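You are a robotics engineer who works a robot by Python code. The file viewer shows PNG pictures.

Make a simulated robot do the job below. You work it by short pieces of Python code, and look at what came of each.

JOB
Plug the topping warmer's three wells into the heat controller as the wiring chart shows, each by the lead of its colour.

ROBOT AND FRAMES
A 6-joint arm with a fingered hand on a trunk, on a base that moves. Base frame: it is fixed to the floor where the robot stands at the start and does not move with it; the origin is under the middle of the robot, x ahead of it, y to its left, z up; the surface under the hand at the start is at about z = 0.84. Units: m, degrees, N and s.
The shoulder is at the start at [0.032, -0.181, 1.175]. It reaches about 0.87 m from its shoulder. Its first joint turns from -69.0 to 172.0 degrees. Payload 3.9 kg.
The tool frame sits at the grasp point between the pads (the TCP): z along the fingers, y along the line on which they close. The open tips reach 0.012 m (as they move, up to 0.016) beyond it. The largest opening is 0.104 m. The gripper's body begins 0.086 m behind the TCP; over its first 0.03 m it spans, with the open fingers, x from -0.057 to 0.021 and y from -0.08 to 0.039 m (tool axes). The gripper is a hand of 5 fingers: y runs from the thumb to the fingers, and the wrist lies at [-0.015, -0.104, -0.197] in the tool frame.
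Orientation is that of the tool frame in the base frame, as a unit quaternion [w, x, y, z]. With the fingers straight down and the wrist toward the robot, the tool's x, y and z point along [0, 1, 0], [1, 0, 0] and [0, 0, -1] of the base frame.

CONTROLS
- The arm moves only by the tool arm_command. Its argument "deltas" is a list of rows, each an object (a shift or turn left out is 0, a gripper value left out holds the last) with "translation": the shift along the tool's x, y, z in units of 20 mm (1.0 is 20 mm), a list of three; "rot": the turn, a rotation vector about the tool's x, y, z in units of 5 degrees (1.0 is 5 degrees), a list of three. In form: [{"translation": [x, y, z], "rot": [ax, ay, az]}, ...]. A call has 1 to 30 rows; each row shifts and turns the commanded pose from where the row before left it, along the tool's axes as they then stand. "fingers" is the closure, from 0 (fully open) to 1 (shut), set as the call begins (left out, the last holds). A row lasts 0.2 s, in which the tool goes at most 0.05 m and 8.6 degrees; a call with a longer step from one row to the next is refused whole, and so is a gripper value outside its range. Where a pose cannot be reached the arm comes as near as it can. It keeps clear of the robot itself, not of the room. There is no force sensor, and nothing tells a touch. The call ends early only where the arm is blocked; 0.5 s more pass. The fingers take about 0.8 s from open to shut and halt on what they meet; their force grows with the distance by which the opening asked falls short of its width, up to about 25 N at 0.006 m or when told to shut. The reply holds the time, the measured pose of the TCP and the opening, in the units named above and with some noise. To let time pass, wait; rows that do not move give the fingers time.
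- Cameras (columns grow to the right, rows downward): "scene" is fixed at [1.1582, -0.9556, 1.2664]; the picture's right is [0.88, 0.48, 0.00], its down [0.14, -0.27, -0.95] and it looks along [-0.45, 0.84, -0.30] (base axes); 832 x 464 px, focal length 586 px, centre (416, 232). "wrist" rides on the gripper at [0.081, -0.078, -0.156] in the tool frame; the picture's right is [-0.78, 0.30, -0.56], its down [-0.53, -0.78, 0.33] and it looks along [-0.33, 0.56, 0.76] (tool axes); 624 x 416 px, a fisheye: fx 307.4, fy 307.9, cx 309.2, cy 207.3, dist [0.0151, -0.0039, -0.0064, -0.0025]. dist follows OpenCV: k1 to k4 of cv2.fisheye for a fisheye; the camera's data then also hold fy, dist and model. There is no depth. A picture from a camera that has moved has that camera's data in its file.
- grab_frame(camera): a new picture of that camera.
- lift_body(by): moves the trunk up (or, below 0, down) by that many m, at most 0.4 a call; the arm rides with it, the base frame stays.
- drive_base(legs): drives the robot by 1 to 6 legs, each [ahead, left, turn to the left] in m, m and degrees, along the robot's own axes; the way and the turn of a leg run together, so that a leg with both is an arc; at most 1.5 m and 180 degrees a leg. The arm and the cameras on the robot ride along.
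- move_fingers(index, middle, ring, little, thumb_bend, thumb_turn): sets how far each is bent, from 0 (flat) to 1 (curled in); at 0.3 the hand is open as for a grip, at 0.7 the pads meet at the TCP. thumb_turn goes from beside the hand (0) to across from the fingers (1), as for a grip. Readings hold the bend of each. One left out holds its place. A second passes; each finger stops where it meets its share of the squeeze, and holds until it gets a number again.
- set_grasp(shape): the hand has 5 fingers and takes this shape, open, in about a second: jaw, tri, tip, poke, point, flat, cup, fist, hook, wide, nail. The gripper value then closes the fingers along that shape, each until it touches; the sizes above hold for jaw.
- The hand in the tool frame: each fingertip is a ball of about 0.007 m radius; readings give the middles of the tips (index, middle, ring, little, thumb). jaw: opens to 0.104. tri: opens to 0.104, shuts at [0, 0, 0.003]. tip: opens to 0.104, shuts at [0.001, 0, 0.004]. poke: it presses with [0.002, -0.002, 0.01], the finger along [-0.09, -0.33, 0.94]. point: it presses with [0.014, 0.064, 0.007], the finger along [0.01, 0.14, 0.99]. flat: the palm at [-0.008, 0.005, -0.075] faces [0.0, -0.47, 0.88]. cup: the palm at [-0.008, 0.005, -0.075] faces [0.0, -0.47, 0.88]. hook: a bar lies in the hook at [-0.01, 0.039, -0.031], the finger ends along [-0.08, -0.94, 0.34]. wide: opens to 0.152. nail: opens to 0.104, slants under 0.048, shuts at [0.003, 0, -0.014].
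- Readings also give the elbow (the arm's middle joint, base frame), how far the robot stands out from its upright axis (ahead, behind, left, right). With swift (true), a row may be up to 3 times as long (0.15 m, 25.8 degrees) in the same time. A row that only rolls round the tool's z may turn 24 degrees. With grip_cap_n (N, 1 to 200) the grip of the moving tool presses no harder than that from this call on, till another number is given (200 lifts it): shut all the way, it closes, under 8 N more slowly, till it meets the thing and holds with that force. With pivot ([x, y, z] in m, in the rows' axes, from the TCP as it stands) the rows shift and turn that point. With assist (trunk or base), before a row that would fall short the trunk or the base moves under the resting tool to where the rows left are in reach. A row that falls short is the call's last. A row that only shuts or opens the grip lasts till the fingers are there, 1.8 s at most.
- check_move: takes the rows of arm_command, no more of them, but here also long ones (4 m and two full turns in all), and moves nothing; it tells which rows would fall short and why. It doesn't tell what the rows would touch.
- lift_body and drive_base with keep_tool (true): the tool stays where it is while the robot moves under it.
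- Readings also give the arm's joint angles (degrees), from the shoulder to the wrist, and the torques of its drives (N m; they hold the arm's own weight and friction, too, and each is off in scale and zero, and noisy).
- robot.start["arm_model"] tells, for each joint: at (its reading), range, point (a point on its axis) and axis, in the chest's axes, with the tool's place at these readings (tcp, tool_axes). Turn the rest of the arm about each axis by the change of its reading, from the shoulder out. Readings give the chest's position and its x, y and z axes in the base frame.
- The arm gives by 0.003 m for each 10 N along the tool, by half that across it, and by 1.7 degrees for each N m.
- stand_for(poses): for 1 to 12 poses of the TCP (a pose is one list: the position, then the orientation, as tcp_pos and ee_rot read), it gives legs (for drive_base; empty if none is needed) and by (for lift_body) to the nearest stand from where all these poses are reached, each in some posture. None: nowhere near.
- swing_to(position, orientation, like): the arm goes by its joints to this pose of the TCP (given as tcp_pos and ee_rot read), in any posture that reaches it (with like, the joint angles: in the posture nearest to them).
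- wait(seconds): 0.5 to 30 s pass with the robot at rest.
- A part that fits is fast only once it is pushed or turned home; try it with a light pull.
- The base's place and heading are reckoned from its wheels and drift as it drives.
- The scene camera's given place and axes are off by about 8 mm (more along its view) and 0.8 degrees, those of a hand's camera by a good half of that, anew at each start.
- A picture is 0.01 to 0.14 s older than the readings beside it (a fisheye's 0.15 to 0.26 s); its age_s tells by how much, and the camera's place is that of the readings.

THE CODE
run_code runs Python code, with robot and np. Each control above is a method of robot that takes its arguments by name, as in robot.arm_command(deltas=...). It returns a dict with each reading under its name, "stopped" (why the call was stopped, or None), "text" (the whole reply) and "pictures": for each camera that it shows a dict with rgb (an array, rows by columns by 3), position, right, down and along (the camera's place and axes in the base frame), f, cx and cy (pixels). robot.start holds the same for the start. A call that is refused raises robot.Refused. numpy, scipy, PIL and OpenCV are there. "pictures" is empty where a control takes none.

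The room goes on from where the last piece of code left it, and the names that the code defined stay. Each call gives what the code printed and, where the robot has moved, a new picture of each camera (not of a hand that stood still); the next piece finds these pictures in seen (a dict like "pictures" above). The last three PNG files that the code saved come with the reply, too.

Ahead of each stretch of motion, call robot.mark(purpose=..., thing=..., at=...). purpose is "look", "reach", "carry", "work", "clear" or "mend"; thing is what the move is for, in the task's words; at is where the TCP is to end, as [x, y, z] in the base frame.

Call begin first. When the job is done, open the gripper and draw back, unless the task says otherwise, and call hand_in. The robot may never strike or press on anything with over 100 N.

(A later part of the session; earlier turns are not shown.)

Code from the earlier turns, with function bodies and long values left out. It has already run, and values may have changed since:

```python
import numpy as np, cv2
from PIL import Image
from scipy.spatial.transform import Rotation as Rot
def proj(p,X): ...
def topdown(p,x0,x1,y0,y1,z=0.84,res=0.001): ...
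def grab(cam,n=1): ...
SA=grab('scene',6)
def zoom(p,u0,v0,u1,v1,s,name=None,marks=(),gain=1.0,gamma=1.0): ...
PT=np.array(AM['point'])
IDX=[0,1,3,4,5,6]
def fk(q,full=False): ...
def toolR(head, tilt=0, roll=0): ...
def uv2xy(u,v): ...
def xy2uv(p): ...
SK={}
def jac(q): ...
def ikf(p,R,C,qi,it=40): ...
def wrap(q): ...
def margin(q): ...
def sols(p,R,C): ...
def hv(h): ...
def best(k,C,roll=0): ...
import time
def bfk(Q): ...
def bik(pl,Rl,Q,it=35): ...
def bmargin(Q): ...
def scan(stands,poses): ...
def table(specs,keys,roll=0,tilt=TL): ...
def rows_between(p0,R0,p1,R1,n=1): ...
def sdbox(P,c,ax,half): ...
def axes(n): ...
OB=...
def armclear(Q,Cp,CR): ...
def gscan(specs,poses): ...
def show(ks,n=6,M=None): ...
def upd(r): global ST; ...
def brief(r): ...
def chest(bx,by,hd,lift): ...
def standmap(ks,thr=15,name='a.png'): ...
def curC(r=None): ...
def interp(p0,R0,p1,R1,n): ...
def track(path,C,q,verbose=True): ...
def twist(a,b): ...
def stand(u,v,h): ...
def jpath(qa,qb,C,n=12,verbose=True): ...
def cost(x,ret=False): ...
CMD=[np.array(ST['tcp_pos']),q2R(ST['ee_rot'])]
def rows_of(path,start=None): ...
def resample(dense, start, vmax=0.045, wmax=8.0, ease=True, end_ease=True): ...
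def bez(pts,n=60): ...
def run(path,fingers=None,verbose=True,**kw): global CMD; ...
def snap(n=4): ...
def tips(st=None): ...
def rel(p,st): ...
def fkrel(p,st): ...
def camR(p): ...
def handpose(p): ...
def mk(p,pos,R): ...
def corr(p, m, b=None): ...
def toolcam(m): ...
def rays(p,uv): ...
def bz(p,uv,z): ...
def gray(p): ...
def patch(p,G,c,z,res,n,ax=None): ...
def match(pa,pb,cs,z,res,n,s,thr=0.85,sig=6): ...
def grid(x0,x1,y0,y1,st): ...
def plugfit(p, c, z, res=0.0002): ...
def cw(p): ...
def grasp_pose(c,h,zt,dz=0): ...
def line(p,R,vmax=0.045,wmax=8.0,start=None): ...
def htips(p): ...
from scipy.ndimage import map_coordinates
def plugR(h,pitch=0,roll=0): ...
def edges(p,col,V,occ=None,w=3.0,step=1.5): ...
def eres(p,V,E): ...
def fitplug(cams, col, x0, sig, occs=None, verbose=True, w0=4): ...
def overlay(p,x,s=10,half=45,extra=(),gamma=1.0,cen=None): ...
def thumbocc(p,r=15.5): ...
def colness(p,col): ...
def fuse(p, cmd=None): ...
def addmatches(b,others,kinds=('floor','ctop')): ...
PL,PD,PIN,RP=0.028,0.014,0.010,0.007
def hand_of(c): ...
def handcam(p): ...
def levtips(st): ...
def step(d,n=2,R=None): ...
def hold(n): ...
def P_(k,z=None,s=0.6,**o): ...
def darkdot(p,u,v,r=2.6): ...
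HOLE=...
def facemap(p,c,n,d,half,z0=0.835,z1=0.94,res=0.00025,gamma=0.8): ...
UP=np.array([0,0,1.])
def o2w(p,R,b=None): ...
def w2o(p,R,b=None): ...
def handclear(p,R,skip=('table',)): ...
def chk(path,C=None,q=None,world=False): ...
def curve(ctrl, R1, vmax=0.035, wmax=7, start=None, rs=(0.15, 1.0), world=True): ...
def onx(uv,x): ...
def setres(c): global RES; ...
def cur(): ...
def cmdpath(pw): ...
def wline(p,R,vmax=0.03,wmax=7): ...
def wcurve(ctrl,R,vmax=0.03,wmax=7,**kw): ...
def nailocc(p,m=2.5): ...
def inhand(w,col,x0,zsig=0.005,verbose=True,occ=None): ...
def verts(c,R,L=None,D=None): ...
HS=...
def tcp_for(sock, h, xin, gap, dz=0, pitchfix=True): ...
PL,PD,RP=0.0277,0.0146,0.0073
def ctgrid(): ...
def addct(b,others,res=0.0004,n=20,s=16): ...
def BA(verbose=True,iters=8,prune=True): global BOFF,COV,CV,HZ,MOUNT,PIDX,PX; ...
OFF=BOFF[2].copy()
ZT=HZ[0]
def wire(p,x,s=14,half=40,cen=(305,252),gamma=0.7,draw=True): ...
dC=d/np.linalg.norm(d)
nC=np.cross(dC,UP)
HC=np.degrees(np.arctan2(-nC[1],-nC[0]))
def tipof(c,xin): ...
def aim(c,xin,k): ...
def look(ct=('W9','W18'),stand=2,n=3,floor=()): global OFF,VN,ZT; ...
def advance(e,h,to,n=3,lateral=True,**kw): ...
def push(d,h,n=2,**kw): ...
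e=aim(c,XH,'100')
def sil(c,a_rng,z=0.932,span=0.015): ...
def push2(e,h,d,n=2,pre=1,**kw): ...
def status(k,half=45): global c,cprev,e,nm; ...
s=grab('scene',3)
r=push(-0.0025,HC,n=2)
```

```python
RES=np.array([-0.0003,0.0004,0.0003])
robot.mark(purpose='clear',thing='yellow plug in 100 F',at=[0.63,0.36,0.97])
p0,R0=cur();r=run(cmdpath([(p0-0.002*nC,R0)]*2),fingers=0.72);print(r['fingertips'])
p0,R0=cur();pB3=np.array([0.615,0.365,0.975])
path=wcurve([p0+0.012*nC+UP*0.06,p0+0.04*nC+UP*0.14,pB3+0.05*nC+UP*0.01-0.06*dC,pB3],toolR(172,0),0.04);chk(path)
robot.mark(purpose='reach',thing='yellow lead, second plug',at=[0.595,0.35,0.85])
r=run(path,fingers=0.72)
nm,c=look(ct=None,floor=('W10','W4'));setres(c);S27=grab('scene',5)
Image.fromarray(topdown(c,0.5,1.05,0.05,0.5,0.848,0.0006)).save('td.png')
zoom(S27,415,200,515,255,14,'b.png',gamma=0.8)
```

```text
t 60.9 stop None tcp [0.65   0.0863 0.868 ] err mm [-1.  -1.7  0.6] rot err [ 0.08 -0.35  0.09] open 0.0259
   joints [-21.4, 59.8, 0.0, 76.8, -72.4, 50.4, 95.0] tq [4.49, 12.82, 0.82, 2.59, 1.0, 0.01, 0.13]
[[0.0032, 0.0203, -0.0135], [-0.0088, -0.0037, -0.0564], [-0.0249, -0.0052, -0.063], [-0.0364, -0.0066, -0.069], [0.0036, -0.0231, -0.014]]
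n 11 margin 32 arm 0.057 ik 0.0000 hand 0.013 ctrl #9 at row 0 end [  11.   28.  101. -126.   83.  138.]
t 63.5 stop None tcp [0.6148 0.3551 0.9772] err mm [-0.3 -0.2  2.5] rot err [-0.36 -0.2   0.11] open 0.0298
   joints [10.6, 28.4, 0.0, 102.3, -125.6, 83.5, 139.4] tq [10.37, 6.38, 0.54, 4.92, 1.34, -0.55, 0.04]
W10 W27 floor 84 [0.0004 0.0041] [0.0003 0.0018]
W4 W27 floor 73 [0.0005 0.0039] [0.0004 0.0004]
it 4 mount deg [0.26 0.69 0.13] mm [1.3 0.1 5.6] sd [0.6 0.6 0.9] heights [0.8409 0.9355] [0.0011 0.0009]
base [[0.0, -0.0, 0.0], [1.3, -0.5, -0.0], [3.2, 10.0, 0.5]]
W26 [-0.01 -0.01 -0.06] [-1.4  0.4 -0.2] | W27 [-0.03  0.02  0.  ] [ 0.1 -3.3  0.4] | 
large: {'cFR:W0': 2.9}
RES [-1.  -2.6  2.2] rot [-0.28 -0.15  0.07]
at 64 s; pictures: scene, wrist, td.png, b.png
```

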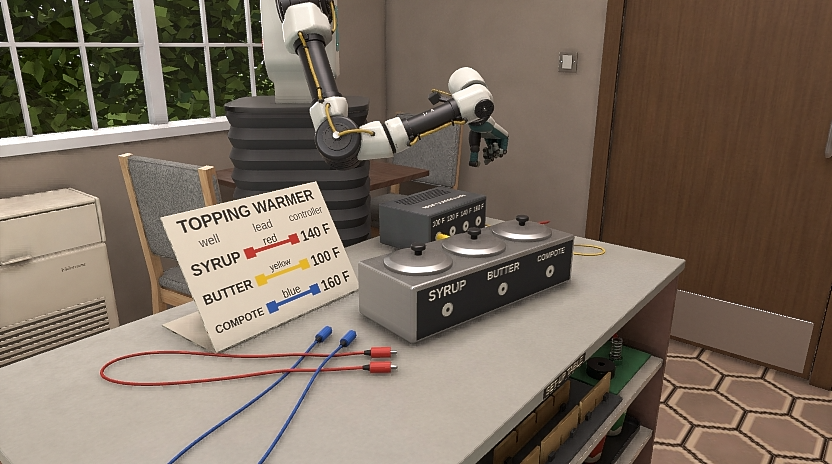

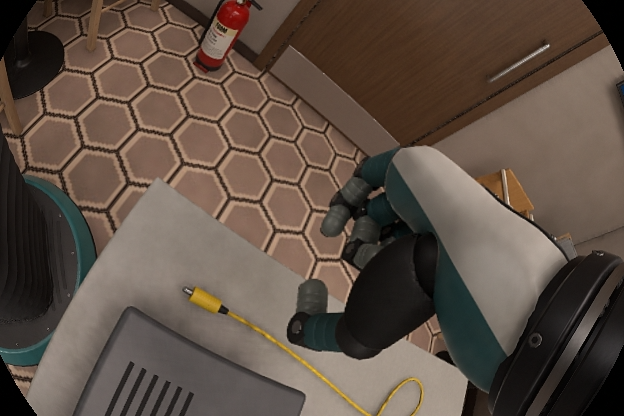

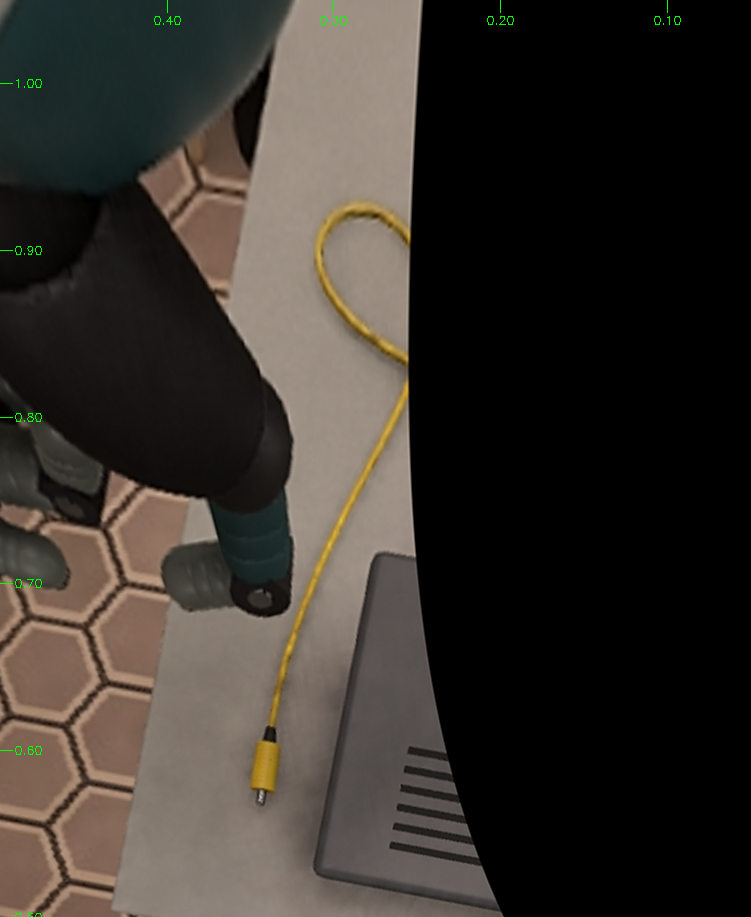

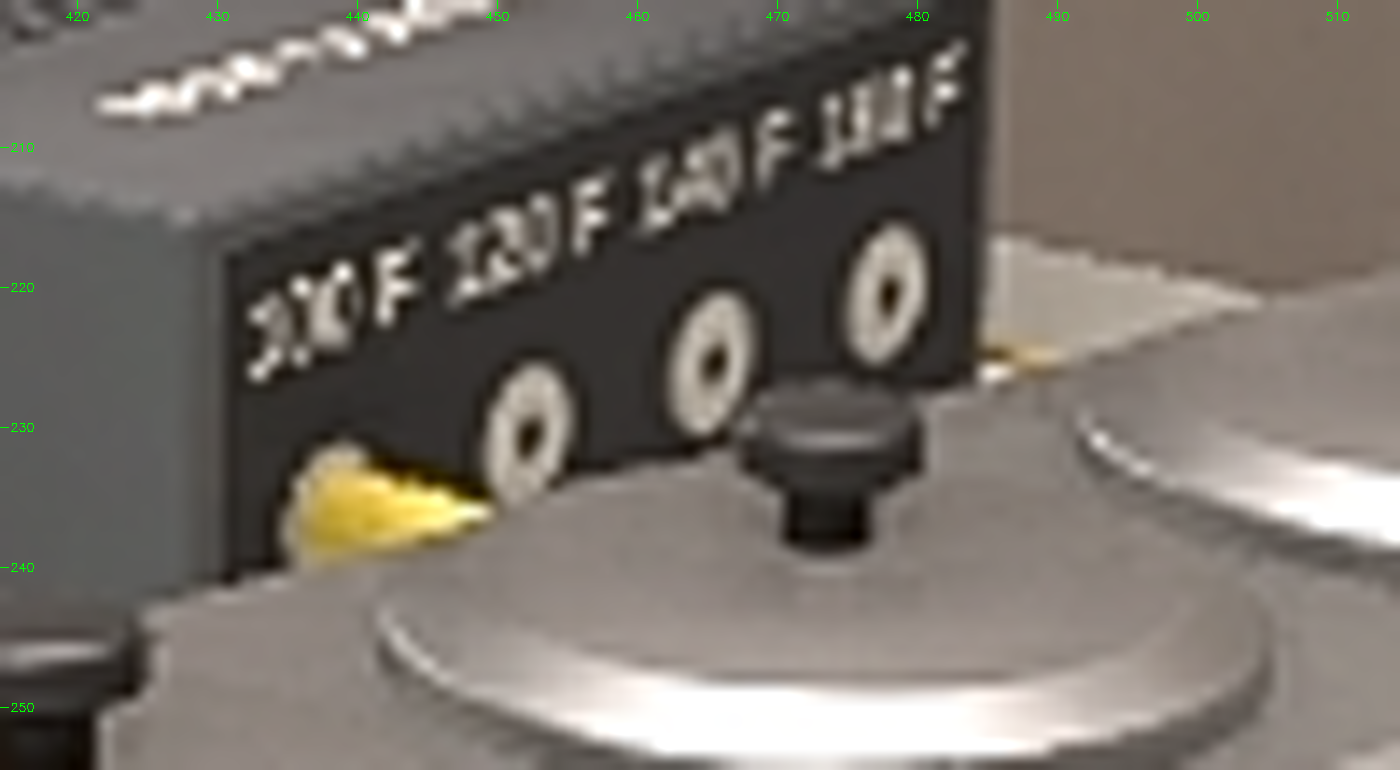

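```python
xy2=fitplug([c],'y',[0.5925,0.343,ZT+RP,172,0,0,PL,PD],[.01,.01,1e-5,5,.01,.01,1e-4,1e-4])
XN=np.array([0.0105,0.0015,0.013,0,0,0,PL,PD])
dW=PX['wBL']-PX['wBR'];dW[2]=0;LW=np.linalg.norm(dW);dW/=LW;nW=np.cross(dW,UP);cW=PX['wFL']-dW*LW/2;HW=np.degrees(np.arctan2(-nW[1],-nW[0]))
for k,a in(('syrup',-0.125),('butter',0),('compote',0.125)): SK[k]=(cW+0.0063*nW+a*dW)*[1,1,0]+UP*0.8805;print(k,SK[k],proj(CV['S'],SK[k])-HOLE[k])
def pickpose(x,h,roll=0,dz=0): return np.array([x[0],x[1],ZT-0.006+dz])-0.0105*hv(h),toolR(h,0,roll)
def lookpose(k,d=0.085,dz=0.02,dh=0,side=0):
    h=HC if k[0]=='1' else HW;p,R=tcp_for(SK[k]-side*np.cross(UP,hv(h)),h+dh,XN,0);return p-d*hv(h)+dz*UP,R
def inspose(k):
    return tcp_for(SK[k],HC if k[0]=='1' else HW,XN,-0.012)
PS={'y2a':pickpose(xy2,172,18,0.01),'y2':pickpose(xy2,172),'y2up':pickpose(xy2,172,0,0.1),'bl':lookpose('butter'),'bi':inspose('butter')}
pos=[]
for d in(0.315,0.36,0.41):
    for v in np.arange(-0.4,0.54,0.05): pos+=[(0.597+d,v)]
    for u in np.arange(0,0.6,0.05): pos+=[(u,0.535+d)]
    for a in np.radians([10,25,40,55,70,85]): pos.append((0.597+d*np.cos(a),0.535+d*np.sin(a)))
specs=[(u,v,h,l) for u,v in pos for h in np.arange(-170,10,5) for l in(0.17,0.08)];SP=np.array(specs)
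t=time.time();GM,GQ=gscan(specs,list(PS.values()));keys=list(PS);print(time.time()-t)
def show(ks,n=8,b=0,cond=None,sep=0.12):
    jj=[keys.index(k) for k in ks];sc=GM[:,jj,b].min(1);out=[];print(ks)
    if cond is not None: sc=np.where(cond,sc,-99)
    for i in np.argsort(-sc)[:1500]:
        if sc[i]<5 or len(out)>=n:break
        if any(np.linalg.norm(SP[i,:2]-s[:2])<sep and abs(SP[i,2]-s[2])<25 for s in out):continue
        out.append(SP[i]);print('   u%.2f v%.2f h%.0f l%.2f'%specs[i],GM[i,jj,b].round(),np.degrees(GQ[i,jj[0],b][IDX]).round(),np.degrees(GQ[i,jj[-1],b][IDX]).round())
show(['y2a','y2','y2up']);show(['bl','bi'],12)
```

```text
fit [  0.5902   0.3408   0.8482 171.6807   0.       0.       0.0277   0.0146] sd [0.0002 0.0001 0.     0.5734 0.01   0.01   0.0001 0.0001] [(62, 0.41)]
syrup [ 0.799  -0.2088  0.8805] [ 0.084  -0.2939]
butter [ 0.8442 -0.0922  0.8805] [ 0.1126 -0.3531]
compote [0.8893 0.0244 0.8805] [ 0.178  -0.4662]
10.88286805152893
['y2a', 'y2', 'y2up']
   u0.00 v0.95 h-25 l0.17 [40. 24. 33.] [-26.  64.  82. -94.  71.  57.] [-33.  79.  78. -62.  79.  46.]
   u0.10 v0.85 h-40 l0.17 [36. 22. 31.] [ -26.   55.  101. -111.   79.   63.] [-27.  70.  98. -80.  84.  57.]
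   u0.25 v0.85 h-55 l0.17 [32. 17. 30.] [ -34.   64.   99. -105.   73.   46.] [-36.  80.  96. -76.  82.  40.]
   u0.45 v0.95 h-60 l0.17 [23. 14. 21.] [-43.  76.  67. -79.  65.   4.] [-33.  81.  60. -78.  94.   1.]
   u0.55 v0.85 h-75 l0.17 [29. 13. 15.] [-37.  74.  69. -90.  69.  -3.] [-24.  77.  65. -93. 100.  -4.]
['bl', 'bi']
   u0.96 v0.40 h-75 l0.17 [27. 27.] [-39.  78.  73. -80.  85.  10.] [-39.  73.  55. -82.  87.  -8.]
   u1.01 v0.10 h-110 l0.17 [26. 27.] [ -40.   77.   97. -103.   89.    8.] [ -36.   75.   78. -104.   88.  -11.]
   u0.96 v-0.10 h-135 l0.17 [22. 22.] [ -42.   75.  110. -119.   93.   -0.] [ -32.   72.   91. -122.   93.  -19.]
   u1.01 v-0.25 h-150 l0.17 [23. 22.] [ -43.   85.   95. -118.   80.  -23.] [ -13.   65.   73. -140.   93.  -51.]
   u1.01 v0.25 h-95 l0.17 [20. 22.] [-30.  72.  84. -99.  95.   8.] [ -28.   71.   65. -101.   93.  -10.]
   u0.96 v-0.40 h-165 l0.17 [15. 15.] [ -51.   93.   88. -118.   66.  -36.] [  -6.   62.   66. -149.   86.  -69.]
at 64 s; pictures: none, as the robot has not moved
```

```python
def wb2o(u,v,h):
    p,R=w2o(uv2xy(u,v),Rot.from_euler('z',h,degrees=True).as_matrix());return [p[0],p[1],np.degrees(np.arctan2(R[1,0],R[0,0]))]
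def basew():
    b=ST['robot x, y, heading'];p,R=o2w(np.array([b[0],b[1],0]),Rot.from_euler('z',b[2],degrees=True).as_matrix());return np.r_[xy2uv(p),np.degrees(np.arctan2(R[1,0],R[0,0]))]
def arc(a,b,n=6):
    # base poses (map x,y,heading) along one leg between two stands given as u,v,heading
    A=stand(*a);tw=twist(A,stand(*b));out=[]
    for s in np.linspace(0,1,n+1)[1:]:
        th=np.radians(tw[2]*s);d=np.array(tw[:2])*s
        if abs(th)>1e-6: d=np.array([[np.sin(th),-(1-np.cos(th))],[1-np.cos(th),np.sin(th)]])/th@d
        h=np.radians(A[2]);out.append([*(np.array(A[:2])+np.array([[np.cos(h),-np.sin(h)],[np.sin(h),np.cos(h)]])@d),A[2]+tw[2]*s])
    return out
def tabdist(b):
    u,v=xy2uv(np.array(b));return np.hypot(max(-u,u-0.597,0),max(-0.585-v,v-0.535,0))
def simdrive(wps,keep,q=None,pose=None,lift=0.17,n=4):
    q=np.radians(ST['joint angles']) if q is None else q;pose=pose or cur()
    for a,b in zip(wps[:-1],wps[1:]):
        for B in arc(a,b,n):
            C=chest(*B,lift);e=0
            if keep: q,e=ikf(*pose,C,q);p,R=pose
            else: x,y=fk(q);p,R=C[1]@x+C[0],C[1]@y
            print('base',xy2uv(np.array(B)).round(2),round(B[2]),'gap %.3f'%tabdist(B),'hand',np.r_[xy2uv(p),p[2]].round(3),'h %.0f'%(np.degrees(np.arctan2(R[1,0],R[0,0]))%360),np.degrees(q[IDX]).round(),'m %.0f e %.3f arm %.2f hand %.3f'%(bmargin(q[None])[0],e,armclear(q[None],C[0][None],C[1][None])[0],handclear(p,R)[0]))
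    return q
b0=basew();print(b0)
wps=[b0,(-0.325,0.58,10),(-0.23,0.78,-10),(-0.02,0.875,-28),(0.40,0.89,-57)]
q=simdrive(wps,True)
C=chest(*stand(*wps[-1]),0.17)
for k in('y2a','y2','y2up'):
    q2,e=ikf(*PS[k],C,q);print(k,np.degrees(q2[IDX]).round(),bmargin(q2[None]),e)
```

```text
[-0.3193  0.3228 32.1849]
base [-0.33  0.39] 27 gap 0.330 hand [0.114 0.477 0.977] h 172 [   8.   34.  101. -117.   82.  133.] m 33 e 0.000 arm 0.11 hand 0.066
base [-0.33  0.45] 21 gap 0.335 hand [0.114 0.477 0.977] h 172 [   7.   37.  100. -112.   82.  127.] m 33 e 0.000 arm 0.13 hand 0.066
base [-0.33  0.52] 16 gap 0.333 hand [0.114 0.477 0.977] h 172 [   6.   41.   98. -106.   83.  120.] m 32 e 0.000 arm 0.14 hand 0.066
base [-0.32  0.58] 10 gap 0.328 hand [0.114 0.477 0.977] h 172 [   5.   44.   96. -102.   84.  113.] m 31 e 0.000 arm 0.15 hand 0.066
base [-0.31  0.63] 5 gap 0.323 hand [0.114 0.477 0.977] h 172 [  4.  46.  94. -99.  86. 107.] m 29 e 0.000 arm 0.16 hand 0.066
base [-0.29  0.68] 0 gap 0.323 hand [0.114 0.477 0.977] h 172 [  4.  47.  93. -96.  89. 101.] m 26 e 0.000 arm 0.16 hand 0.066
base [-0.26  0.73] -5 gap 0.327 hand [0.114 0.477 0.977] h 172 [  4.  49.  91. -94.  91.  96.] m 24 e 0.000 arm 0.16 hand 0.066
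base [-0.23  0.78] -10 gap 0.336 hand [0.114 0.477 0.977] h 172 [  4.  50.  89. -93.  94.  90.] m 21 e 0.000 arm 0.17 hand 0.066
base [-0.18  0.81] -14 gap 0.329 hand [0.114 0.477 0.977] h 172 [ -1.  54.  91. -89.  93.  86.] m 22 e 0.000 arm 0.17 hand 0.066
base [-0.13  0.84] -19 gap 0.327 hand [0.114 0.477 0.977] h 172 [ -6.  58.  94. -85.  92.  81.] m 23 e 0.000 arm 0.18 hand 0.066
base [-0.08  0.86] -24 gap 0.331 hand [0.114 0.477 0.977] h 172 [-12.  64.  96. -81.  89.  76.] m 26 e 0.000 arm 0.18 hand 0.066
base [-0.02  0.88] -28 gap 0.341 hand [0.114 0.477 0.977] h 172 [-20.  72.  98. -74.  83.  70.] m 32 e 0.000 arm 0.18 hand 0.066
base [0.08 0.9 ] -35 gap 0.364 hand [0.114 0.477 0.977] h 172 [-59. 109. 101. -41.  48.  46.] m 7 e 0.028 arm 0.14 hand 0.066
base [0.19 0.91] -42 gap 0.374 hand [0.114 0.477 0.977] h 172 [-60. 106.  99. -49.  53.  42.] m 6 e 0.063 arm 0.13 hand 0.066
base [0.3  0.91] -50 gap 0.371 hand [0.114 0.477 0.977] h 172 [-67. 108.  96. -49.  53.  32.] m -1 e 0.085 arm 0.11 hand 0.066
base [0.4  0.89] -57 gap 0.355 hand [0.114 0.477 0.977] h 172 [-71. 108.  89. -49.  57.  20.] m -5 e 0.100 arm 0.10 hand 0.066
y2a [-87. 104.  85. -43.  26.   8.] [-20.7518] 0.025232928886026355
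y2 [-90. 108.  72. -22.  53. -12.] [-24.4134] 6.514149618726728e-07
y2up [-71. 102.  81. -46.  60.  10.] [-5.4009] 0.059865057112712575
at 64 s; pictures: none, as the robot has not moved
```

```python
def quality(Q):
    _,_,J,_=bfk(Q);sv=np.linalg.svd(J,compute_uv=False)[:,-1]
    return np.minimum(bmargin(Q),sv*500)
def bestheads(u,v,poses,heads,lift=0.17,seed=None):
    st=[chest(*stand(u,v,h),lift) for h in heads];pl=[];Rl=[]
    for C in st:
        for p,R in poses: pl.append(C[1].T@(p-C[0]));Rl.append(C[1].T@R)
    Q,e=bik(np.array(pl),np.array(Rl),np.tile(np.radians([-10,55,0,75,-100,80,20]) if seed is None else seed,(len(pl),1)),30)
    m=np.where((e<3e-4)&(Q[:,5]>0),quality(Q),-99).reshape(len(heads),len(poses));return m,Q.reshape(len(heads),len(poses),7)
heads=np.arange(-100,20,5)
print('          ',' '.join('%4d'%h for h in heads))
for u,v in[(-0.325,0.58),(-0.23,0.78),(-0.02,0.875),(0.1,0.89),(0.2,0.89),(0.3,0.89),(0.4,0.89),(0.3,0.95),(0.45,0.95),(0.5,0.87)]:
    for nm_,ps in(('hover',[cur()]),('pick',[PS['y2a'],PS['y2'],PS['y2up']])):
        m,Q=bestheads(u,v,ps,heads);print('%5.2f %4.2f'%(u,v),' '.join('%4d'%x if x>0 else '   .' for x in m.min(1)),nm_)
heads=np.arange(-130,-50,5);print('          ',' '.join('%4d'%h for h in heads))
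for u,v in[(0.92,0.5),(0.92,0.4),(0.92,0.3),(0.97,0.45),(0.97,0.35),(0.97,0.25),(1.02,0.35),(1.02,0.2)]:
    m,Q=bestheads(u,v,[PS['bl'],PS['bi']],heads);print('%5.2f %4.2f'%(u,v),' '.join('%4d'%x if x>0 else '   .' for x in m.min(1)))
print(quality(np.radians([[-21,60,0,77,-72,50,95],[10,18,0,76,-128,71,110]])))
```

```text
-100  -95  -90  -85  -80  -75  -70  -65  -60  -55  -50  -45  -40  -35  -30  -25  -20  -15  -10   -5    0    5   10   15
-0.33 0.58    .    .    .    .    .    .    .    .    .    .    .    .    2    3    3    3    4    5    8   11   16   22   30   30 hover
-0.33 0.58    .    .    .    .    .    .    .    .    .    .    .    .    .    .    .    .    .    4    9   15   21   25   29   30 pick
-0.23 0.78    .    .    .    .    .    .    .    .    .    .    .    .    .    .    .    0    5   11   20   23    .    .    .    . hover
-0.23 0.78    .    .    .    .    .    .    .    .    .    .    .    .    .    .    1    4    9   15   23   26    7    .    .    . pick
-0.02 0.88    .    .    .    .    .    .    .    .    .    .    .    .    .    7   21    .    .    .    .    .    .    .    .    . hover
-0.02 0.88    .    .    .    .    .    .    .    .    .    .    .    .    1    9   20   10    .    .    .    .    .    .    .    . pick
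 0.10 0.89    .    .    .    .    .    .    .    .    .    .    .   10    .    .    .    .    .    .    .    .    .    .    .    . hover
 0.10 0.89    .    .    .    .    .    .    .    .    .    .    .    9   18    .    .    .    .    .    .    .    .    .    .    . pick
 0.20 0.89    .    .    .    .    .    .    .    .    .    8    .    .    .    .    .    .    .    .    .    .    .    .    .    . hover
 0.20 0.89    .    .    .    .    .    .    .    .    .    5   15    .    .    .    .    .    .    .    .    .    .    .    .    . pick
 0.30 0.89    .    .    .    .    .    .    .    2    .    .    .    .    .    .    .    .    .    .    .    .    .    .    .    . hover
 0.30 0.89    .    .    .    .    .    .    .    .   10    .    .    .    .    .    .    .    .    .    .    .    .    .    .    . pick
 0.40 0.89    .    .    .    .    .    .   10    .    .    .    .    .    .    .    .    .    .    .    .    .    .    .    .    . hover
 0.40 0.89    .    .    .    .    .    .    1   11    .    .    .    .    .    .    .    .    .    .    .    .    .    .    .    . pick
 0.30 0.95    .    .    .    .    .    .    .    .    3    .    .    .    .    .    .    .    .    .    .    .    .    .    .    . hover
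 0.30 0.95    .    .    .    .    .    .    .    .    .   11    .    .    .    .    .    .    .    .    .    .    .    .    .    . pick
 0.45 0.95    .    .    .    .    .    .    .    .    .    .    .    .    .    .    .    .    .    .    .    .    .    .    .    . hover
 0.45 0.95    .    .    .    .    .    .    .    3   10    .    .    .    .    .    .    .    .    .    .    .    .    .    .    . pick
 0.50 0.87    .    .    .    .    .    .    .    .    .    .    .    .    .    .    .    .    .    .    .    .    .    .    .    . hover
 0.50 0.87    .    .    .    .    .    4    1    .    .    .    .    .    .    .    .    .    .    .    .    .    .    .    .    . pick
           -130 -125 -120 -115 -110 -105 -100  -95  -90  -85  -80  -75  -70  -65  -60  -55
 0.92 0.50    .    .    .    .    .    .    .    .    .    .    .    2    9   13    1    .
 0.92 0.40    .    .    .    .    .    .    .    .    .    1   11   13    .    .    .    .
 0.92 0.30    .    .    .    .    .    .    .    .   10    5    .    .    .    .    .    .
 0.97 0.45    .    .    .    .    .    .    .    .    .    .    4   12   13    .    .    .
 0.97 0.35    .    .    .    .    .    .    .    .    3   15    5    .    .    .    .    .
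 0.97 0.25    .    .    .    .    .    .    3   16    .    .    .    .    .    .    .    .
 1.02 0.35    .    .    .    .    .    .    .    .    6   17    .    .    .    .    .    .
 1.02 0.20    .    .    .    .    .    7   17    .    .    .    .    .    .    .    .    .
[28.0159 36.    ]
at 64 s; pictures: none, as the robot has not moved
```

```python
def tcp_for(sock,h,xin,gap,dz=0,roll=0):
    Rp=plugR(xin[3],xin[4]);tipL=xin[:3]+Rp[:,0]*(PL/2+PIN)
    RL=plugR(h,0,roll)@Rp.T
    return sock-gap*hv(h)+dz*UP-RL@tipL,RL@toolR(0,0)
print(np.abs(tcp_for(SK['butter'],HW,XN,0,0,30)[1]-toolR(HW,0,30)).max())
def hmap(poses,uvs,heads,lift=0.17):
    print('          ',' '.join('%4d'%h for h in heads))
    for u,v in uvs:
        m,Q=bestheads(u,v,poses,heads,lift);i=m.min(1).argmax();print('%5.2f %5.2f'%(u,v),' '.join('%4d'%x if x>0 else '   .' for x in m.min(1)),np.degrees(Q[i,-1][IDX]).round())
for roll in(30,45):
    print('roll',roll)
    hmap([tcp_for(SK['butter'],HW,XN,0.085,0.02,roll),tcp_for(SK['butter'],HW,XN,-0.012,0,roll)],[(0.85,0.72),(0.92,0.55),(0.92,0.4),(0.92,0.2),(1.0,0.4),(1.0,0.2),(1.0,0),(1.0,-0.2)],np.arange(-190,-40,10))
for uvz in((0.2,0.46,0.93),(0.35,0.42,0.92),(0.5,0.36,0.91)):
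    print(uvz);hmap([(uv2xy(*uvz[:2])+UP*uvz[2],toolR(168,0,35))],[(-0.32,0.32),(-0.325,0.58),(-0.23,0.78),(0,0.87),(0.2,0.87),(0.4,0.87),(0.6,0.87),(0.8,0.79),(0.92,0.6),(0.95,0.4)],np.arange(-120,40,10))
```

```text
1.1102230246251565e-16
roll 30
           -190 -180 -170 -160 -150 -140 -130 -120 -110 -100  -90  -80  -70  -60  -50
 0.85  0.72    .    .    .    .    .    .    .    .    .    .    .    .    .    .    . [-19.  68.  22. -81.  70. -12.]
 0.92  0.55    .    .    .    .    .    .    .    .    .    9   17   26    .    .    . [  -8.   65.   58. -108.   77.    1.]
 0.92  0.40    .    .    .    .    .    .    .    .    6   16   11    .    .    .    . [  -7.   57.   81. -122.   86.    4.]
 0.92  0.20    .    .    .    .    .    .    4   17    .    .    .    .    .    .    . [ -19.   60.   99. -123.   83.   -0.]
 1.00  0.40    .    .    .    .    .    .    .    5   12   24    9    .    .    .    . [  -3.   60.   66. -118.   82.  -10.]
 1.00  0.20    .    .    .    .    .    2   10   26    .    .    .    .    .    .    . [ -14.   62.   85. -118.   80.  -14.]
 1.00  0.00    .    .    .    6   18   19    .    .    .    .    .    .    .    .    . [ -19.   65.   87. -117.   76.  -31.]
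 1.00 -0.20    .    4   20   10    .    .    .    .    .    .    .    .    .    .    . [  14.   45.   69. -144.   91.  -73.]
roll 45
           -190 -180 -170 -160 -150 -140 -130 -120 -110 -100  -90  -80  -70  -60  -50
 0.85  0.72    .    .    .    .    .    .    .    .    .    .    .    7   15   19    . [-20.  69.  45. -90.  54.   2.]
 0.92  0.55    .    .    .    .    .    .    .    .    2   15   30   20    .    .    . [  -0.   56.   68. -122.   69.    2.]
 0.92  0.40    .    .    .    .    .    .    .    6   19   30    .    .    .    .    . [ -22.   65.   90. -116.   60.   12.]
 0.92  0.20    .    .    .    .    .   11   22   23    .    .    .    .    .    .    . [ -36.   72.  104. -117.   51.    7.]
 1.00  0.40    .    .    .    .    .    .    2   15   29   27    .    .    .    .    . [   3.   51.   72. -126.   74.  -14.]
 1.00  0.20    .    .    .    .    6   19   32   22    .    .    .    .    .    .    . [  -7.   53.   86. -124.   73.  -23.]
 1.00  0.00    .    3   15   27   29    .    .    .    .    .    .    .    .    .    . [  -8.   55.   84. -119.   73.  -46.]
 1.00 -0.20   10   23   30    .    .    .    .    .    .    .    .    .    .    .    . [  10.   49.   63. -124.   80.  -80.]
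(0.2, 0.46, 0.93)
           -120 -110 -100  -90  -80  -70  -60  -50  -40  -30  -20  -10    0   10   20   30
-0.32  0.32    .    .    .    .    .    .    .    .    .    .    .    .    .    .    .    . [  33.   14.   72. -166.  104.  128.]
-0.33  0.58    .    .    .    .    .    .    .    .    .    .    .    .    .    7   13   26 [   1.   56.   89. -122.   89.  131.]
-0.23  0.78    .    .    .    .    .    .    .    .    .    .    .    8   16   24    .    . [ -11.   66.   93. -113.   80.  115.]
 0.00  0.87    .    .    .    .    .    0    .    .    1   10   24    .    .    .    .    . [ -15.   62.  111. -119.   85.  100.]
 0.20  0.87    .    .    .    .    .    .    3   20    6    .    .    .    .    .    .    . [ -14.   52.  120. -128.   95.   75.]
 0.40  0.87    .    .    .    2   16   10    .    .    .    .    .    .    .    .    .    . [  -8.   50.  112. -129.   98.   39.]
 0.60  0.87    .    7   15   21    .    .    .    .    .    .    .    .    .    .    .    . [ -15.   71.   92. -109.   77.   14.]
 0.80  0.79   15   23   18    .    .    .    .    .    .    .    .    .    .    .    .    . [  17.   55.   62. -130.   91.  -31.]
 0.92  0.60   21    5    .    .    .    .    .    .    .    .    .    .    .    .    .    . [  14.   62.   46. -121.   83.  -56.]
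 0.95  0.40    .    .    .    .    .    .    .    .    .    .    .    .    .    .    .    . [ -89.   46.   37.   -4.   52. -109.]
(0.35, 0.42, 0.92)
           -120 -110 -100  -90  -80  -70  -60  -50  -40  -30  -20  -10    0   10   20   30
-0.32  0.32    .    .    .    .    .    .    .    .    .    .    .    .    .    .    .    . [ -88.  -58.   30. -169.  -28.  -94.]
-0.33  0.58    .    .    .    .    .    .    .    .    .    .    .    .    .    .    5   17 [  33.   48.   43. -139.   87.   99.]
-0.23  0.78    .    .    .    .    .    .    .    .    .    .    .    .    9   25   26    . [   8.   62.   56. -116.   81.   91.]
 0.00  0.87    .    .    .    .    .    .    .    .    .    6   13   24    9    .    .    . [   3.   54.   85. -125.   91.   88.]
 0.20  0.87    .    .    .    .    0    .    .    2    9   25    .    .    .    .    .    . [ -10.   55.  106. -124.   90.   85.]
 0.40  0.87    .    .    .    .    .    3   16   17    .    .    .    .    .    .    .    . [ -27.   72.  113. -115.   73.   75.]
 0.60  0.87    .    .    2    9   24    .    .    .    .    .    .    .    .    .    .    . [  -7.   56.  101. -123.   91.   31.]
 0.80  0.79    7   13   27    .    .    .    .    .    .    .    .    .    .    .    .    . [  -3.   59.   87. -120.   88.   -0.]
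 0.92  0.60   28    .    .    .    .    .    .    .    .    .    .    .    .    .    .    . [  -6.   64.   83. -116.   83.  -24.]
 0.95  0.40    .    .    .    .    .    .    .    .    .    .    .    .    .    .    .    . [-69. 103.  87. -74.  26. -23.]
(0.5, 0.36, 0.91)
           -120 -110 -100  -90  -80  -70  -60  -50  -40  -30  -20  -10    0   10   20   30
-0.32  0.32    .    .    .    .    .    .    .    .    .    .    .    .    .    .    .    . [-46. -61.  14.  73.  35.  51.]
-0.33  0.58    .    .    .    .    .    .    .    .    .    .    .    .    .    .    .    . [-48. -73.  37.  94.  25.  16.]
-0.23  0.78    .    .    .    .    .    .    .    .    .    .    .    .    .    .    .    . [ 15. -64.  15. 122.  41.  40.]
 0.00  0.87    .    .    .    .    .    .    .    .    .    .    .    4   16   22    .    . [   6.   64.   47. -112.   78.   73.]
 0.20  0.87    .    .    .    .    .    .    .    .    1   14   21   24    .    .    .    . [ -12.   67.   83. -109.   75.   84.]
 0.40  0.87    .    .    .    .    .    .    3    9   21   17    .    .    .    .    .    . [  -1.   49.   97. -129.   94.   67.]
 0.60  0.87    .    .    .    .    5   12   27    .    .    .    .    .    .    .    .    . [  -8.   56.   99. -123.   88.   49.]
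 0.80  0.79    .    .    7   18   21    .    .    .    .    .    .    .    .    .    .    . [ -21.   70.  100. -112.   74.   31.]
 0.92  0.60   13   26    .    .    .    .    .    .    .    .    .    .    .    .    .    . [ -17.   63.  106. -120.   83.    6.]
 0.95  0.40    .    .    .    .    .    .    .    .    .    .    .    .    .    .    .    . [ -96.  -54.   51.  -10.   42. -105.]
at 64 s; pictures: none, as the robot has not moved
```

```python
def gscan2(specs,poses,seed=np.radians([-10,55,0,75,-100,80,20])):
    st=[chest(*stand(u,v,h),l) for u,v,h,l in specs];Cp=np.array([c[0] for c in st]);CR=np.array([c[1] for c in st])
    M=np.full((len(specs),len(poses)),-99.);QQ=np.zeros((len(specs),len(poses),7));CL=np.zeros((len(specs),len(poses)))
    for j,(p,R) in enumerate(poses):
        w=p+R@np.array([-0.015,-0.104,-0.197]);wl=np.einsum('nji,nj->ni',CR,w-Cp)-PT[1]
        ii=np.where((np.linalg.norm(wl,axis=1)<0.665)&(wl[:,0]>-0.1)&(wl[:,1]<0.35))[0]
        if len(ii)==0: continue
        Q,e=bik(np.einsum('nji,nj->ni',CR[ii],p-Cp[ii]),CR[ii].transpose(0,2,1)@R,np.tile(seed,(len(ii),1)),30)
        M[ii,j]=np.where((e<5e-4)&(Q[:,5]>0),quality(Q),-99);QQ[ii,j]=Q;CL[ii,j]=armclear(Q,Cp[ii],CR[ii])
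    return M,QQ,CL
def armclear(Q,Cp,CR):
    _,_,_,P=bfk(Q);_,_,J,_=bfk(Q);a6=J[:,3:,4]/0.2
    W=P[:,4]-0.062*a6   # where the forearm meets the wrist housing
    P=np.concatenate([P,W[:,None]],1);P=np.einsum('nij,nkj->nki',CR,P)+Cp[:,None];s=np.linspace(0,1,7)[None,:,None]
    seg=lambda i,j:P[:,i:i+1]*(1-s)+P[:,j:j+1]*s
    pts=np.concatenate([seg(1,2),seg(2,3),seg(3,6),seg(6,4)],1);rad=np.r_[[0.055]*14,[0.042]*7,[0.047]*7]
    return np.min([(sdbox(pts,*o)-rad).min(1) for o in OB.values()],0)
def top(specs,poses,name,n=3,mincl=0.02):
    M,QQ,CL=gscan2(specs,poses);sc=np.where(CL.min(1)>mincl,M.min(1),-99);out=[];S_=np.array(specs);print(name)
    for i in np.argsort(-sc)[:600]:
        if sc[i]<3 or len(out)>=n:break
        if any(np.linalg.norm(S_[i,:2]-s[:2])<0.15 and abs(S_[i,2]-s[2])<25 for s in out):continue
        out.append(S_[i]);print('   u%.2f v%.2f h%.0f l%.2f'%specs[i],M[i].round(),'cl %.3f'%CL[i].min(),np.degrees(QQ[i,-1][IDX]).round())
back=[(-0.315,v,h,l) for v in np.arange(-0.5,0.5,0.05) for h in np.arange(-10,100,5) for l in(0.17,0.12,0.07,0.02)]
front=[(u,v,h,l) for u in(0.915,0.96,1.01) for v in np.arange(-0.6,0.6,0.05) for h in np.arange(-200,-50,5) for l in(0.17,0.09)]
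for k in('butter','compote','syrup'):
    for roll in(0,25): top(back,[tcp_for(SK[k],HW,XN,0.02,0.01,roll),tcp_for(SK[k],HW,XN,-0.012,0,roll)],'back %s roll %d'%(k,roll),2)
PK={'blue2':((0.684,-0.308),98),'blue1':((0.644,-0.315),98.6),'redA':((0.7497,-0.322),31),'redB':((0.771,-0.357),31)}
for k,(x,h) in PK.items():
    print(k,handclear(*pickpose(x,h)))
    for nm_,sp in(('back',back),('front',front)): top(sp,[pickpose(x,h,0,0.06),pickpose(x,h)],nm_+' '+k,2,0.005)
```

```text
back butter roll 0
back butter roll 25
back compote roll 0
back compote roll 25
back syrup roll 0
   u-0.32 v-0.25 h65 l0.02 [6. 6.] cl 0.022 [-12.  79.  48. -51.  50. 114.]
back syrup roll 25
blue2 (np.float64(0.03943415200443446), 'warmer', 10)
back blue2
   u-0.32 v-0.15 h35 l0.12 [28. 22.] cl 0.022 [  -5.   57.   86. -142.   48. -148.]
   u-0.32 v-0.35 h55 l0.07 [21. 18.] cl 0.043 [  -4.   65.   92. -146.   62. -122.]
front blue2
   u0.92 v-0.20 h-115 l0.17 [14. 12.] cl 0.022 [-12.  61.  37. -96.  97.   3.]
   u0.92 v-0.05 h-110 l0.09 [11.  9.] cl 0.007 [ -0.  65.  45. -95. 106.  19.]
blue1 (np.float64(0.0049548897930602465), 'chart', 18)
back blue1
   u-0.32 v-0.10 h35 l0.17 [18. 22.] cl 0.008 [ -20.   60.   85. -141.   34. -143.]
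   u-0.32 v-0.40 h55 l0.02 [21. 18.] cl 0.008 [   3.   65.  103. -146.   75. -119.]
front blue1
redA (np.float64(0.022515405763360564), 'warmer', 17)
back redA
   u-0.32 v0.25 h25 l0.12 [22. 20.] cl 0.030 [   4.   64.   45. -143.   50. -122.]
   u-0.32 v-0.40 h85 l0.17 [19. 21.] cl 0.042 [  -7.   63.   46. -142.   78.  -67.]
front redA
redB (np.float64(0.03442064209477752), 'lid0', 19)
back redB
   u-0.32 v0.10 h40 l0.17 [21. 20.] cl 0.053 [  -9.   64.   45. -143.   50. -103.]
   u-0.32 v-0.15 h45 l0.02 [18. 17.] cl 0.008 [   6.   70.   80. -147.   92.  -86.]
front redB
   u0.92 v-0.30 h-145 l0.17 [27. 31.] cl 0.006 [ -4.  50.  57. -89.  84.  58.]
   u0.92 v0.20 h-100 l0.09 [20. 26.] cl 0.007 [  5.  58.  53. -79.  67.  94.]
at 64 s; pictures: none, as the robot has not moved
```

```python
c0=(SK['100']+SK['160'])/2
OB['ctrl']=((c0-0.0717*nC)*[1,1,0]+UP*0.888,axes(nC),np.array([0.070,0.110,0.0475]))
print('y2 from the side',(xy2[:3]-c0)@dC-0.110,(PX['y2b']-c0)@dC-0.110)
HSc=HS.copy();HSo=HS.copy();HSo[:5,1]-=[0.006,0.006,0.005,0.004,0.002];HSo[7:10,1]+=[0.008,0.006,0.003]
TH=np.array([0.002,-0.020,-0.0153]);IX=np.array([0.002,0.0188,-0.0133])
def sweep_pose(x,h,lat,roll,hidx):
    # thumb tip lat beside the plug's axis (toward the thumb's side), index tip centre hidx over the table
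    R=toolR(h,0,roll);yv=toolR(h)[:,1];p=np.array([x[0],x[1],0])-0.0095*hv(h)-lat*yv-(R@TH@yv)*yv
    p[2]=ZT+hidx-(R@IX)[2];return p,R
HS=HSo
SW=[(0.0125,21,0.0105),(0.011,17,0.009),(0.007,12,0.0085),(0.002,7,0.008),(-0.003,2.5,0.008),(-0.006,0,0.0075)]
for s in SW:
    p,R=sweep_pose(xy2,171.7,*s);print(s,'thumb h %.4f'%((p+R@TH)[2]-ZT),handclear(p,R))
pA,RA=sweep_pose(xy2,171.7,*SW[0]);path=wcurve([pA+UP*0.07+0.01*dC,pA+UP*0.02+0.003*dC],RA,0.035);chk(path)
r=run(path,fingers=0.78,grip_cap_n=200);print(r['fingertips'])
nm,c=look(ct=None,floor=('W10','W27'));setres(c)
x=fitplug([c],'y',xy2,[.01,.01,1e-5,5,.01,.01,1e-4,1e-4],[nailocc(c)])
Image.fromarray(wire(c,x,6,70,cen=(305,285))).save('a.png')
```

```text
y2 from the side 0.04459919797080937 0.04471621684796949
(0.0125, 21, 0.0105) thumb h 0.0263 (np.float64(0.0026330808602111865), 'ctrl', 2)
(0.011, 17, 0.009) thumb h 0.0223 (np.float64(0.00272674653996725), 'ctrl', 2)
(0.007, 12, 0.0085) thumb h 0.0185 (np.float64(0.005106159135874307), 'ctrl', 2)
(0.002, 7, 0.008) thumb h 0.0147 (np.float64(0.008650665774170199), 'ctrl', 2)
(-0.003, 2.5, 0.008) thumb h 0.0117 (np.float64(0.011272055809174598), 'ctrl', 17)
(-0.006, 0, 0.0075) thumb h 0.0095 (np.float64(0.007120751126772788), 'ctrl', 17)
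n 7 margin 12 arm 0.043 ik 0.0001 hand 0.008 ctrl #2 at row 6 end [  11.   16.   90. -152.   91.  132.]
t 65.5 stop None tcp [0.6001 0.3353 0.8644] err mm [-0.7 -1.2  0.9] rot err [ 0.19 -0.16 -0.17] open 0.0231
   joints [10.4, 16.1, 0.0, 91.5, -152.0, 91.0, 132.2] tq [10.13, 2.88, 0.53, 6.82, 0.96, -0.24, 0.08]
[[0.0016, 0.0196, -0.0131], [-0.0093, -0.0043, -0.0468], [-0.0255, -0.0074, -0.0559], [-0.0362, -0.0082, -0.0621], [0.003, -0.0183, -0.0157]]
W10 W28 floor 33 [0.0009 0.0007] [0.0012 0.0005]
W27 W28 floor 37 [0.0009 0.0008] [0.0013 0.0035]
it 4 mount deg [0.26 0.69 0.13] mm [1.2 0.1 5.6] sd [0.6 0.6 0.9] heights [0.8409 0.9354] [0.0011 0.0009]
base [[0.0, -0.0, 0.0], [1.3, -0.6, -0.0], [3.2, 10.0, 0.5]]
W27 [-0.03  0.02 -0.  ] [ 0.  -3.2  0.6] | W28 [-0.02  0.03  0.05] [ 0.5  0.4 -0.7] | 
large: {'cFR:W0': 2.9}
RES [ 0.2  0.4 -0.2] rot [ 0.18 -0.13 -0.05]
fit [  0.5907   0.3413   0.8482 171.6108   0.0001  -0.       0.0276   0.0146] sd [0.0002 0.0001 0.     0.3446 0.01   0.01   0.0001 0.0001] [(65, 0.29)]
at 66 s; pictures: scene, wrist, a.png
```

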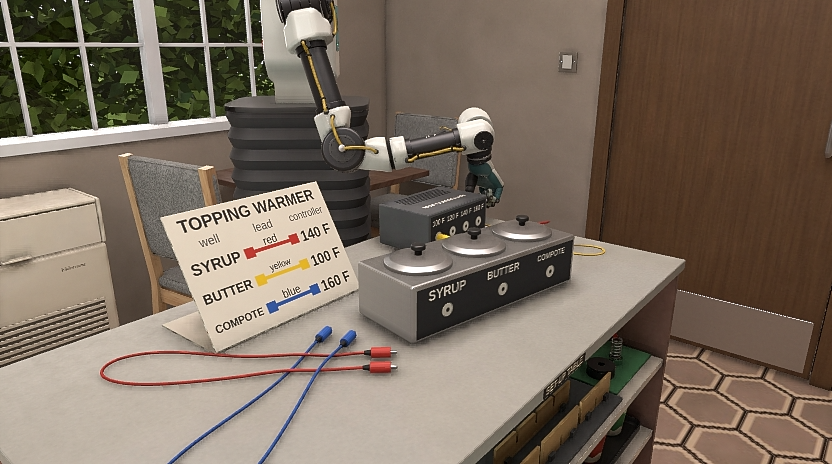

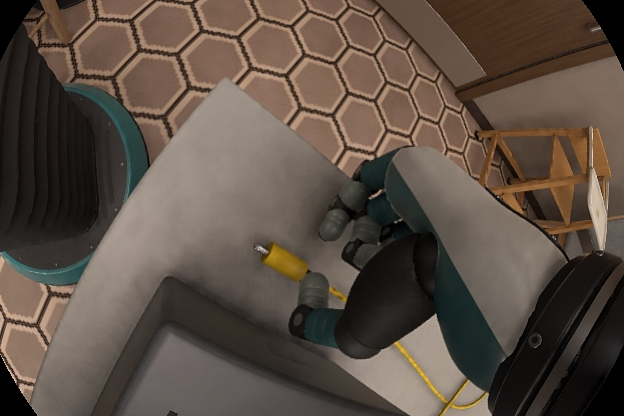

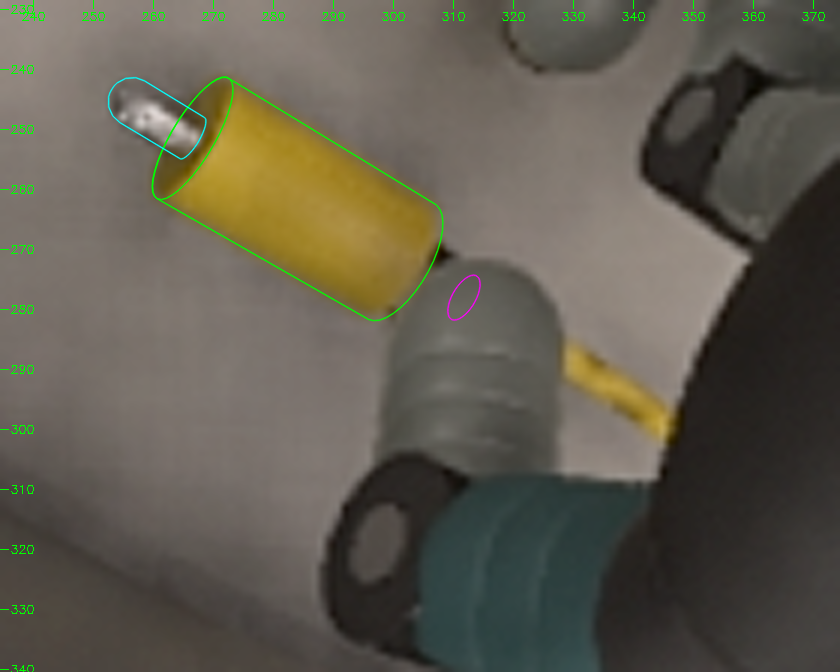

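```python
xy2=x.copy();TH=np.array([0.003,-0.0187,-0.0155])
SW=[(0.011,21,0.02),(0.0115,20,0.011),(0.0103,14.5,0.0082),(0.006,9,0.0078),(0,4,0.0078),(-0.005,1,0.0075),(-0.0075,0,0.0063)]
pw=[sweep_pose(xy2,171.7,*s) for s in SW];print([round(handclear(*p)[0],4) for p in pw])
robot.mark(purpose='reach',thing='yellow lead, second plug',at=w2o(*pw[-1])[0].tolist())
r=run(cmdpath(pw));print(r['fingertips'])
w=grab('wrist',2);w['st']=ST;c=corr(fuse(w),MOUNT,OFF);print(hand_of(c)[0],cur()[0])
xa=inhand(w,'y',[0.0095,0.004,0.013,0,0,0],1e-5);xa2=inhand(w,'y',xa)
Image.fromarray(wire(handcam(w),xa,9,50,cen=(310,258))).save('a.png')
```

```text
[np.float64(0.0034), np.float64(0.0025), np.float64(0.0018), np.float64(0.0044), np.float64(0.0091), np.float64(0.0083), np.float64(0.0064)]
t 67.3 stop None tcp [0.6048 0.3552 0.8346] err mm [ 1.3 -1.1  0.5] rot err [-0.24 -0.1   0.07] open 0.0231
   joints [3.1, 20.1, 0.0, 84.8, -129.4, 66.3, 121.5] tq [8.73, 4.26, 0.31, 6.6, 1.27, -0.4, 0.02]
[[0.0016, 0.0196, -0.0131], [-0.0093, -0.0043, -0.0468], [-0.0255, -0.0074, -0.0559], [-0.0362, -0.0082, -0.0621], [0.003, -0.0183, -0.0157]]
[0.6042 0.366  0.834 ] [0.6038 0.3658 0.8339]
fit [ 0.0118  0.0004  0.013  -9.5825  0.     -0.      0.0277  0.0146] sd [0.0005 0.0001 0.     0.6117 0.01   0.01   0.     0.    ] [(41, 0.37)]
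fit [  0.0144   0.0026   0.017  -10.7048  -0.      -0.       0.0277   0.0146] sd [0.0008 0.0005 0.0009 0.6185 0.01   0.01   0.     0.    ] [(40, 0.16)]
at 67 s; pictures: scene, wrist, a.png
```

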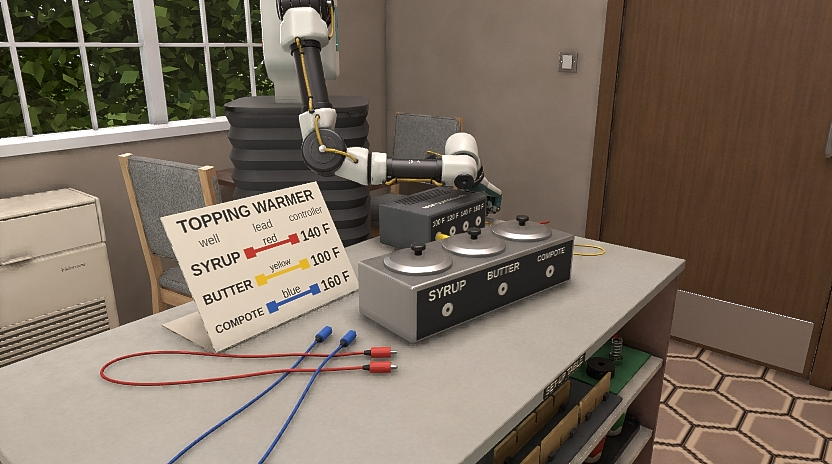

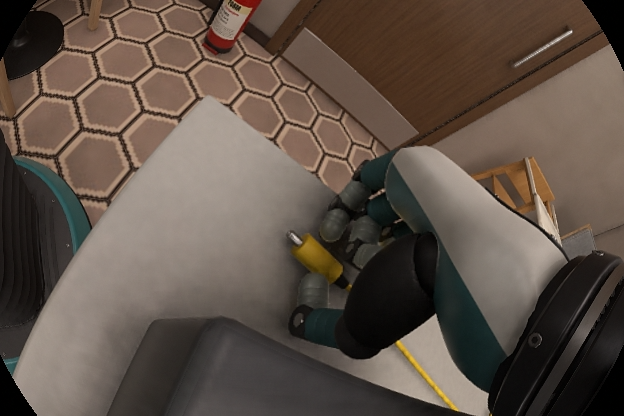

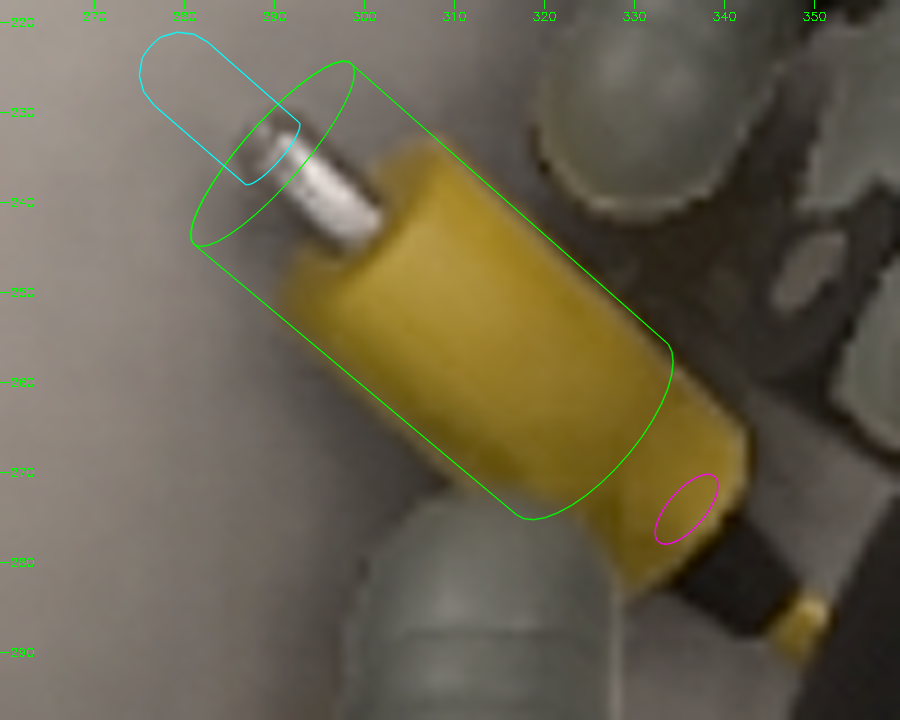

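```python
def findplug(cam,col,c,z,h0,occ=None,zsig=1e-5,verbose=True):
    # coarse search along the axis, then the outline fit
    F=colness(cam,col);best=None
    g=[(a,b,dh) for a in np.arange(-0.014,0.0141,0.002) for b in np.arange(-0.008,0.0081,0.002) for dh in(-24,-16,-8,0,8,16,24)]
    for a,b,dh in g:
        R=plugR(h0+dh);cc=np.array([c[0],c[1],z])+a*hv(h0)+b*hv(h0+90)
        I=np.array([[x,y,0] for x in np.linspace(-.013,.013,6) for y in(-.005,0,.005)]);O=np.array([[x,y,0] for x in np.linspace(-.013,.013,5) for y in(-.011,.011)]+[[x,y,0] for x in(-.019,.019) for y in(-.006,-.005,.005,.006)])
        ui=proj(cam,I@R.T+cc);uo=proj(cam,O@R.T+cc);s=map_coordinates(F,ui.T[::-1],order=1).mean()-map_coordinates(F,uo.T[::-1],order=1).mean()
        if best is None or s>best[0]: best=(s,cc,h0+dh)
    return fitplug([cam],col,[*best[1],best[2],0,0,PL,PD],[.01,.01,zsig,10,.01,.01,1e-5,1e-5],[occ],verbose)
xa=findplug(handcam(w),'y',(0.006,0.002),0.0135,0,nailocc(w))
def regrip(xa,dz=-0.0008,xt=0.0095):
    p0,R0=cur();RL=R0@toolR(0,0).T;cw_=p0+RL@xa[:3];h=np.degrees(np.arctan2(RL[1,0],RL[0,0]))+xa[3]
    p1=cw_-xt*hv(h)-0.001*hv(h+90);p1[2]=p0[2]+dz;return p1,toolR(h,0)
HS=HSo;p1,R1=regrip(xa);p0,R0=cur();print(p1-p0,handclear(p1,R1))
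pm,Rm=interp(p0,R0,p1,R1,2)[0]
r=run(cmdpath([(pm+UP*0.0015,Rm),(p1+UP*0.001,R1),(p1,R1)]))
w=grab('wrist',2);w['st']=ST;c=corr(fuse(w),MOUNT,OFF);print(hand_of(c)[0],cur()[0])
xa=findplug(handcam(w),'y',(0.009,0.001),0.0135,0,nailocc(w));inhand(w,'y',xa)
Image.fromarray(wire(handcam(w),xa,9,50,cen=(310,258))).save('a.png')
```

```text
fit [  0.0042   0.0022   0.0135 -10.7068   0.0001  -0.       0.0277   0.0146] sd [0.0001 0.0001 0.     0.4965 0.01   0.01   0.     0.    ] [(61, 0.46)]
[ 0.0048 -0.0037 -0.0008] (np.float64(0.0033461629237949778), 'ctrl', 17)
t 68.5 stop None tcp [0.6077 0.3516 0.833 ] err mm [-0.6 -0.9 -0.3] rot err [-0.07  0.25  0.04] open 0.0231
   joints [0.6, 20.6, 0.0, 88.3, -133.7, 61.5, 133.7] tq [7.5, 4.67, 0.59, 6.4, 1.3, -0.48, 0.08]
[0.6075 0.3621 0.8329] [0.6087 0.3621 0.8331]
fit [ 0.0091  0.0011  0.0135 -0.9279  0.     -0.      0.0277  0.0146] sd [0.0001 0.0001 0.     0.6672 0.01   0.01   0.     0.    ] [(69, 0.62)]
fit [ 0.0106  0.0026  0.0162 -0.8221  0.0001 -0.      0.0277  0.0146] sd [0.0003 0.0003 0.0005 0.5544 0.01   0.01   0.     0.    ] [(70, 0.54)]
at 68 s; pictures: scene, wrist, a.png
```

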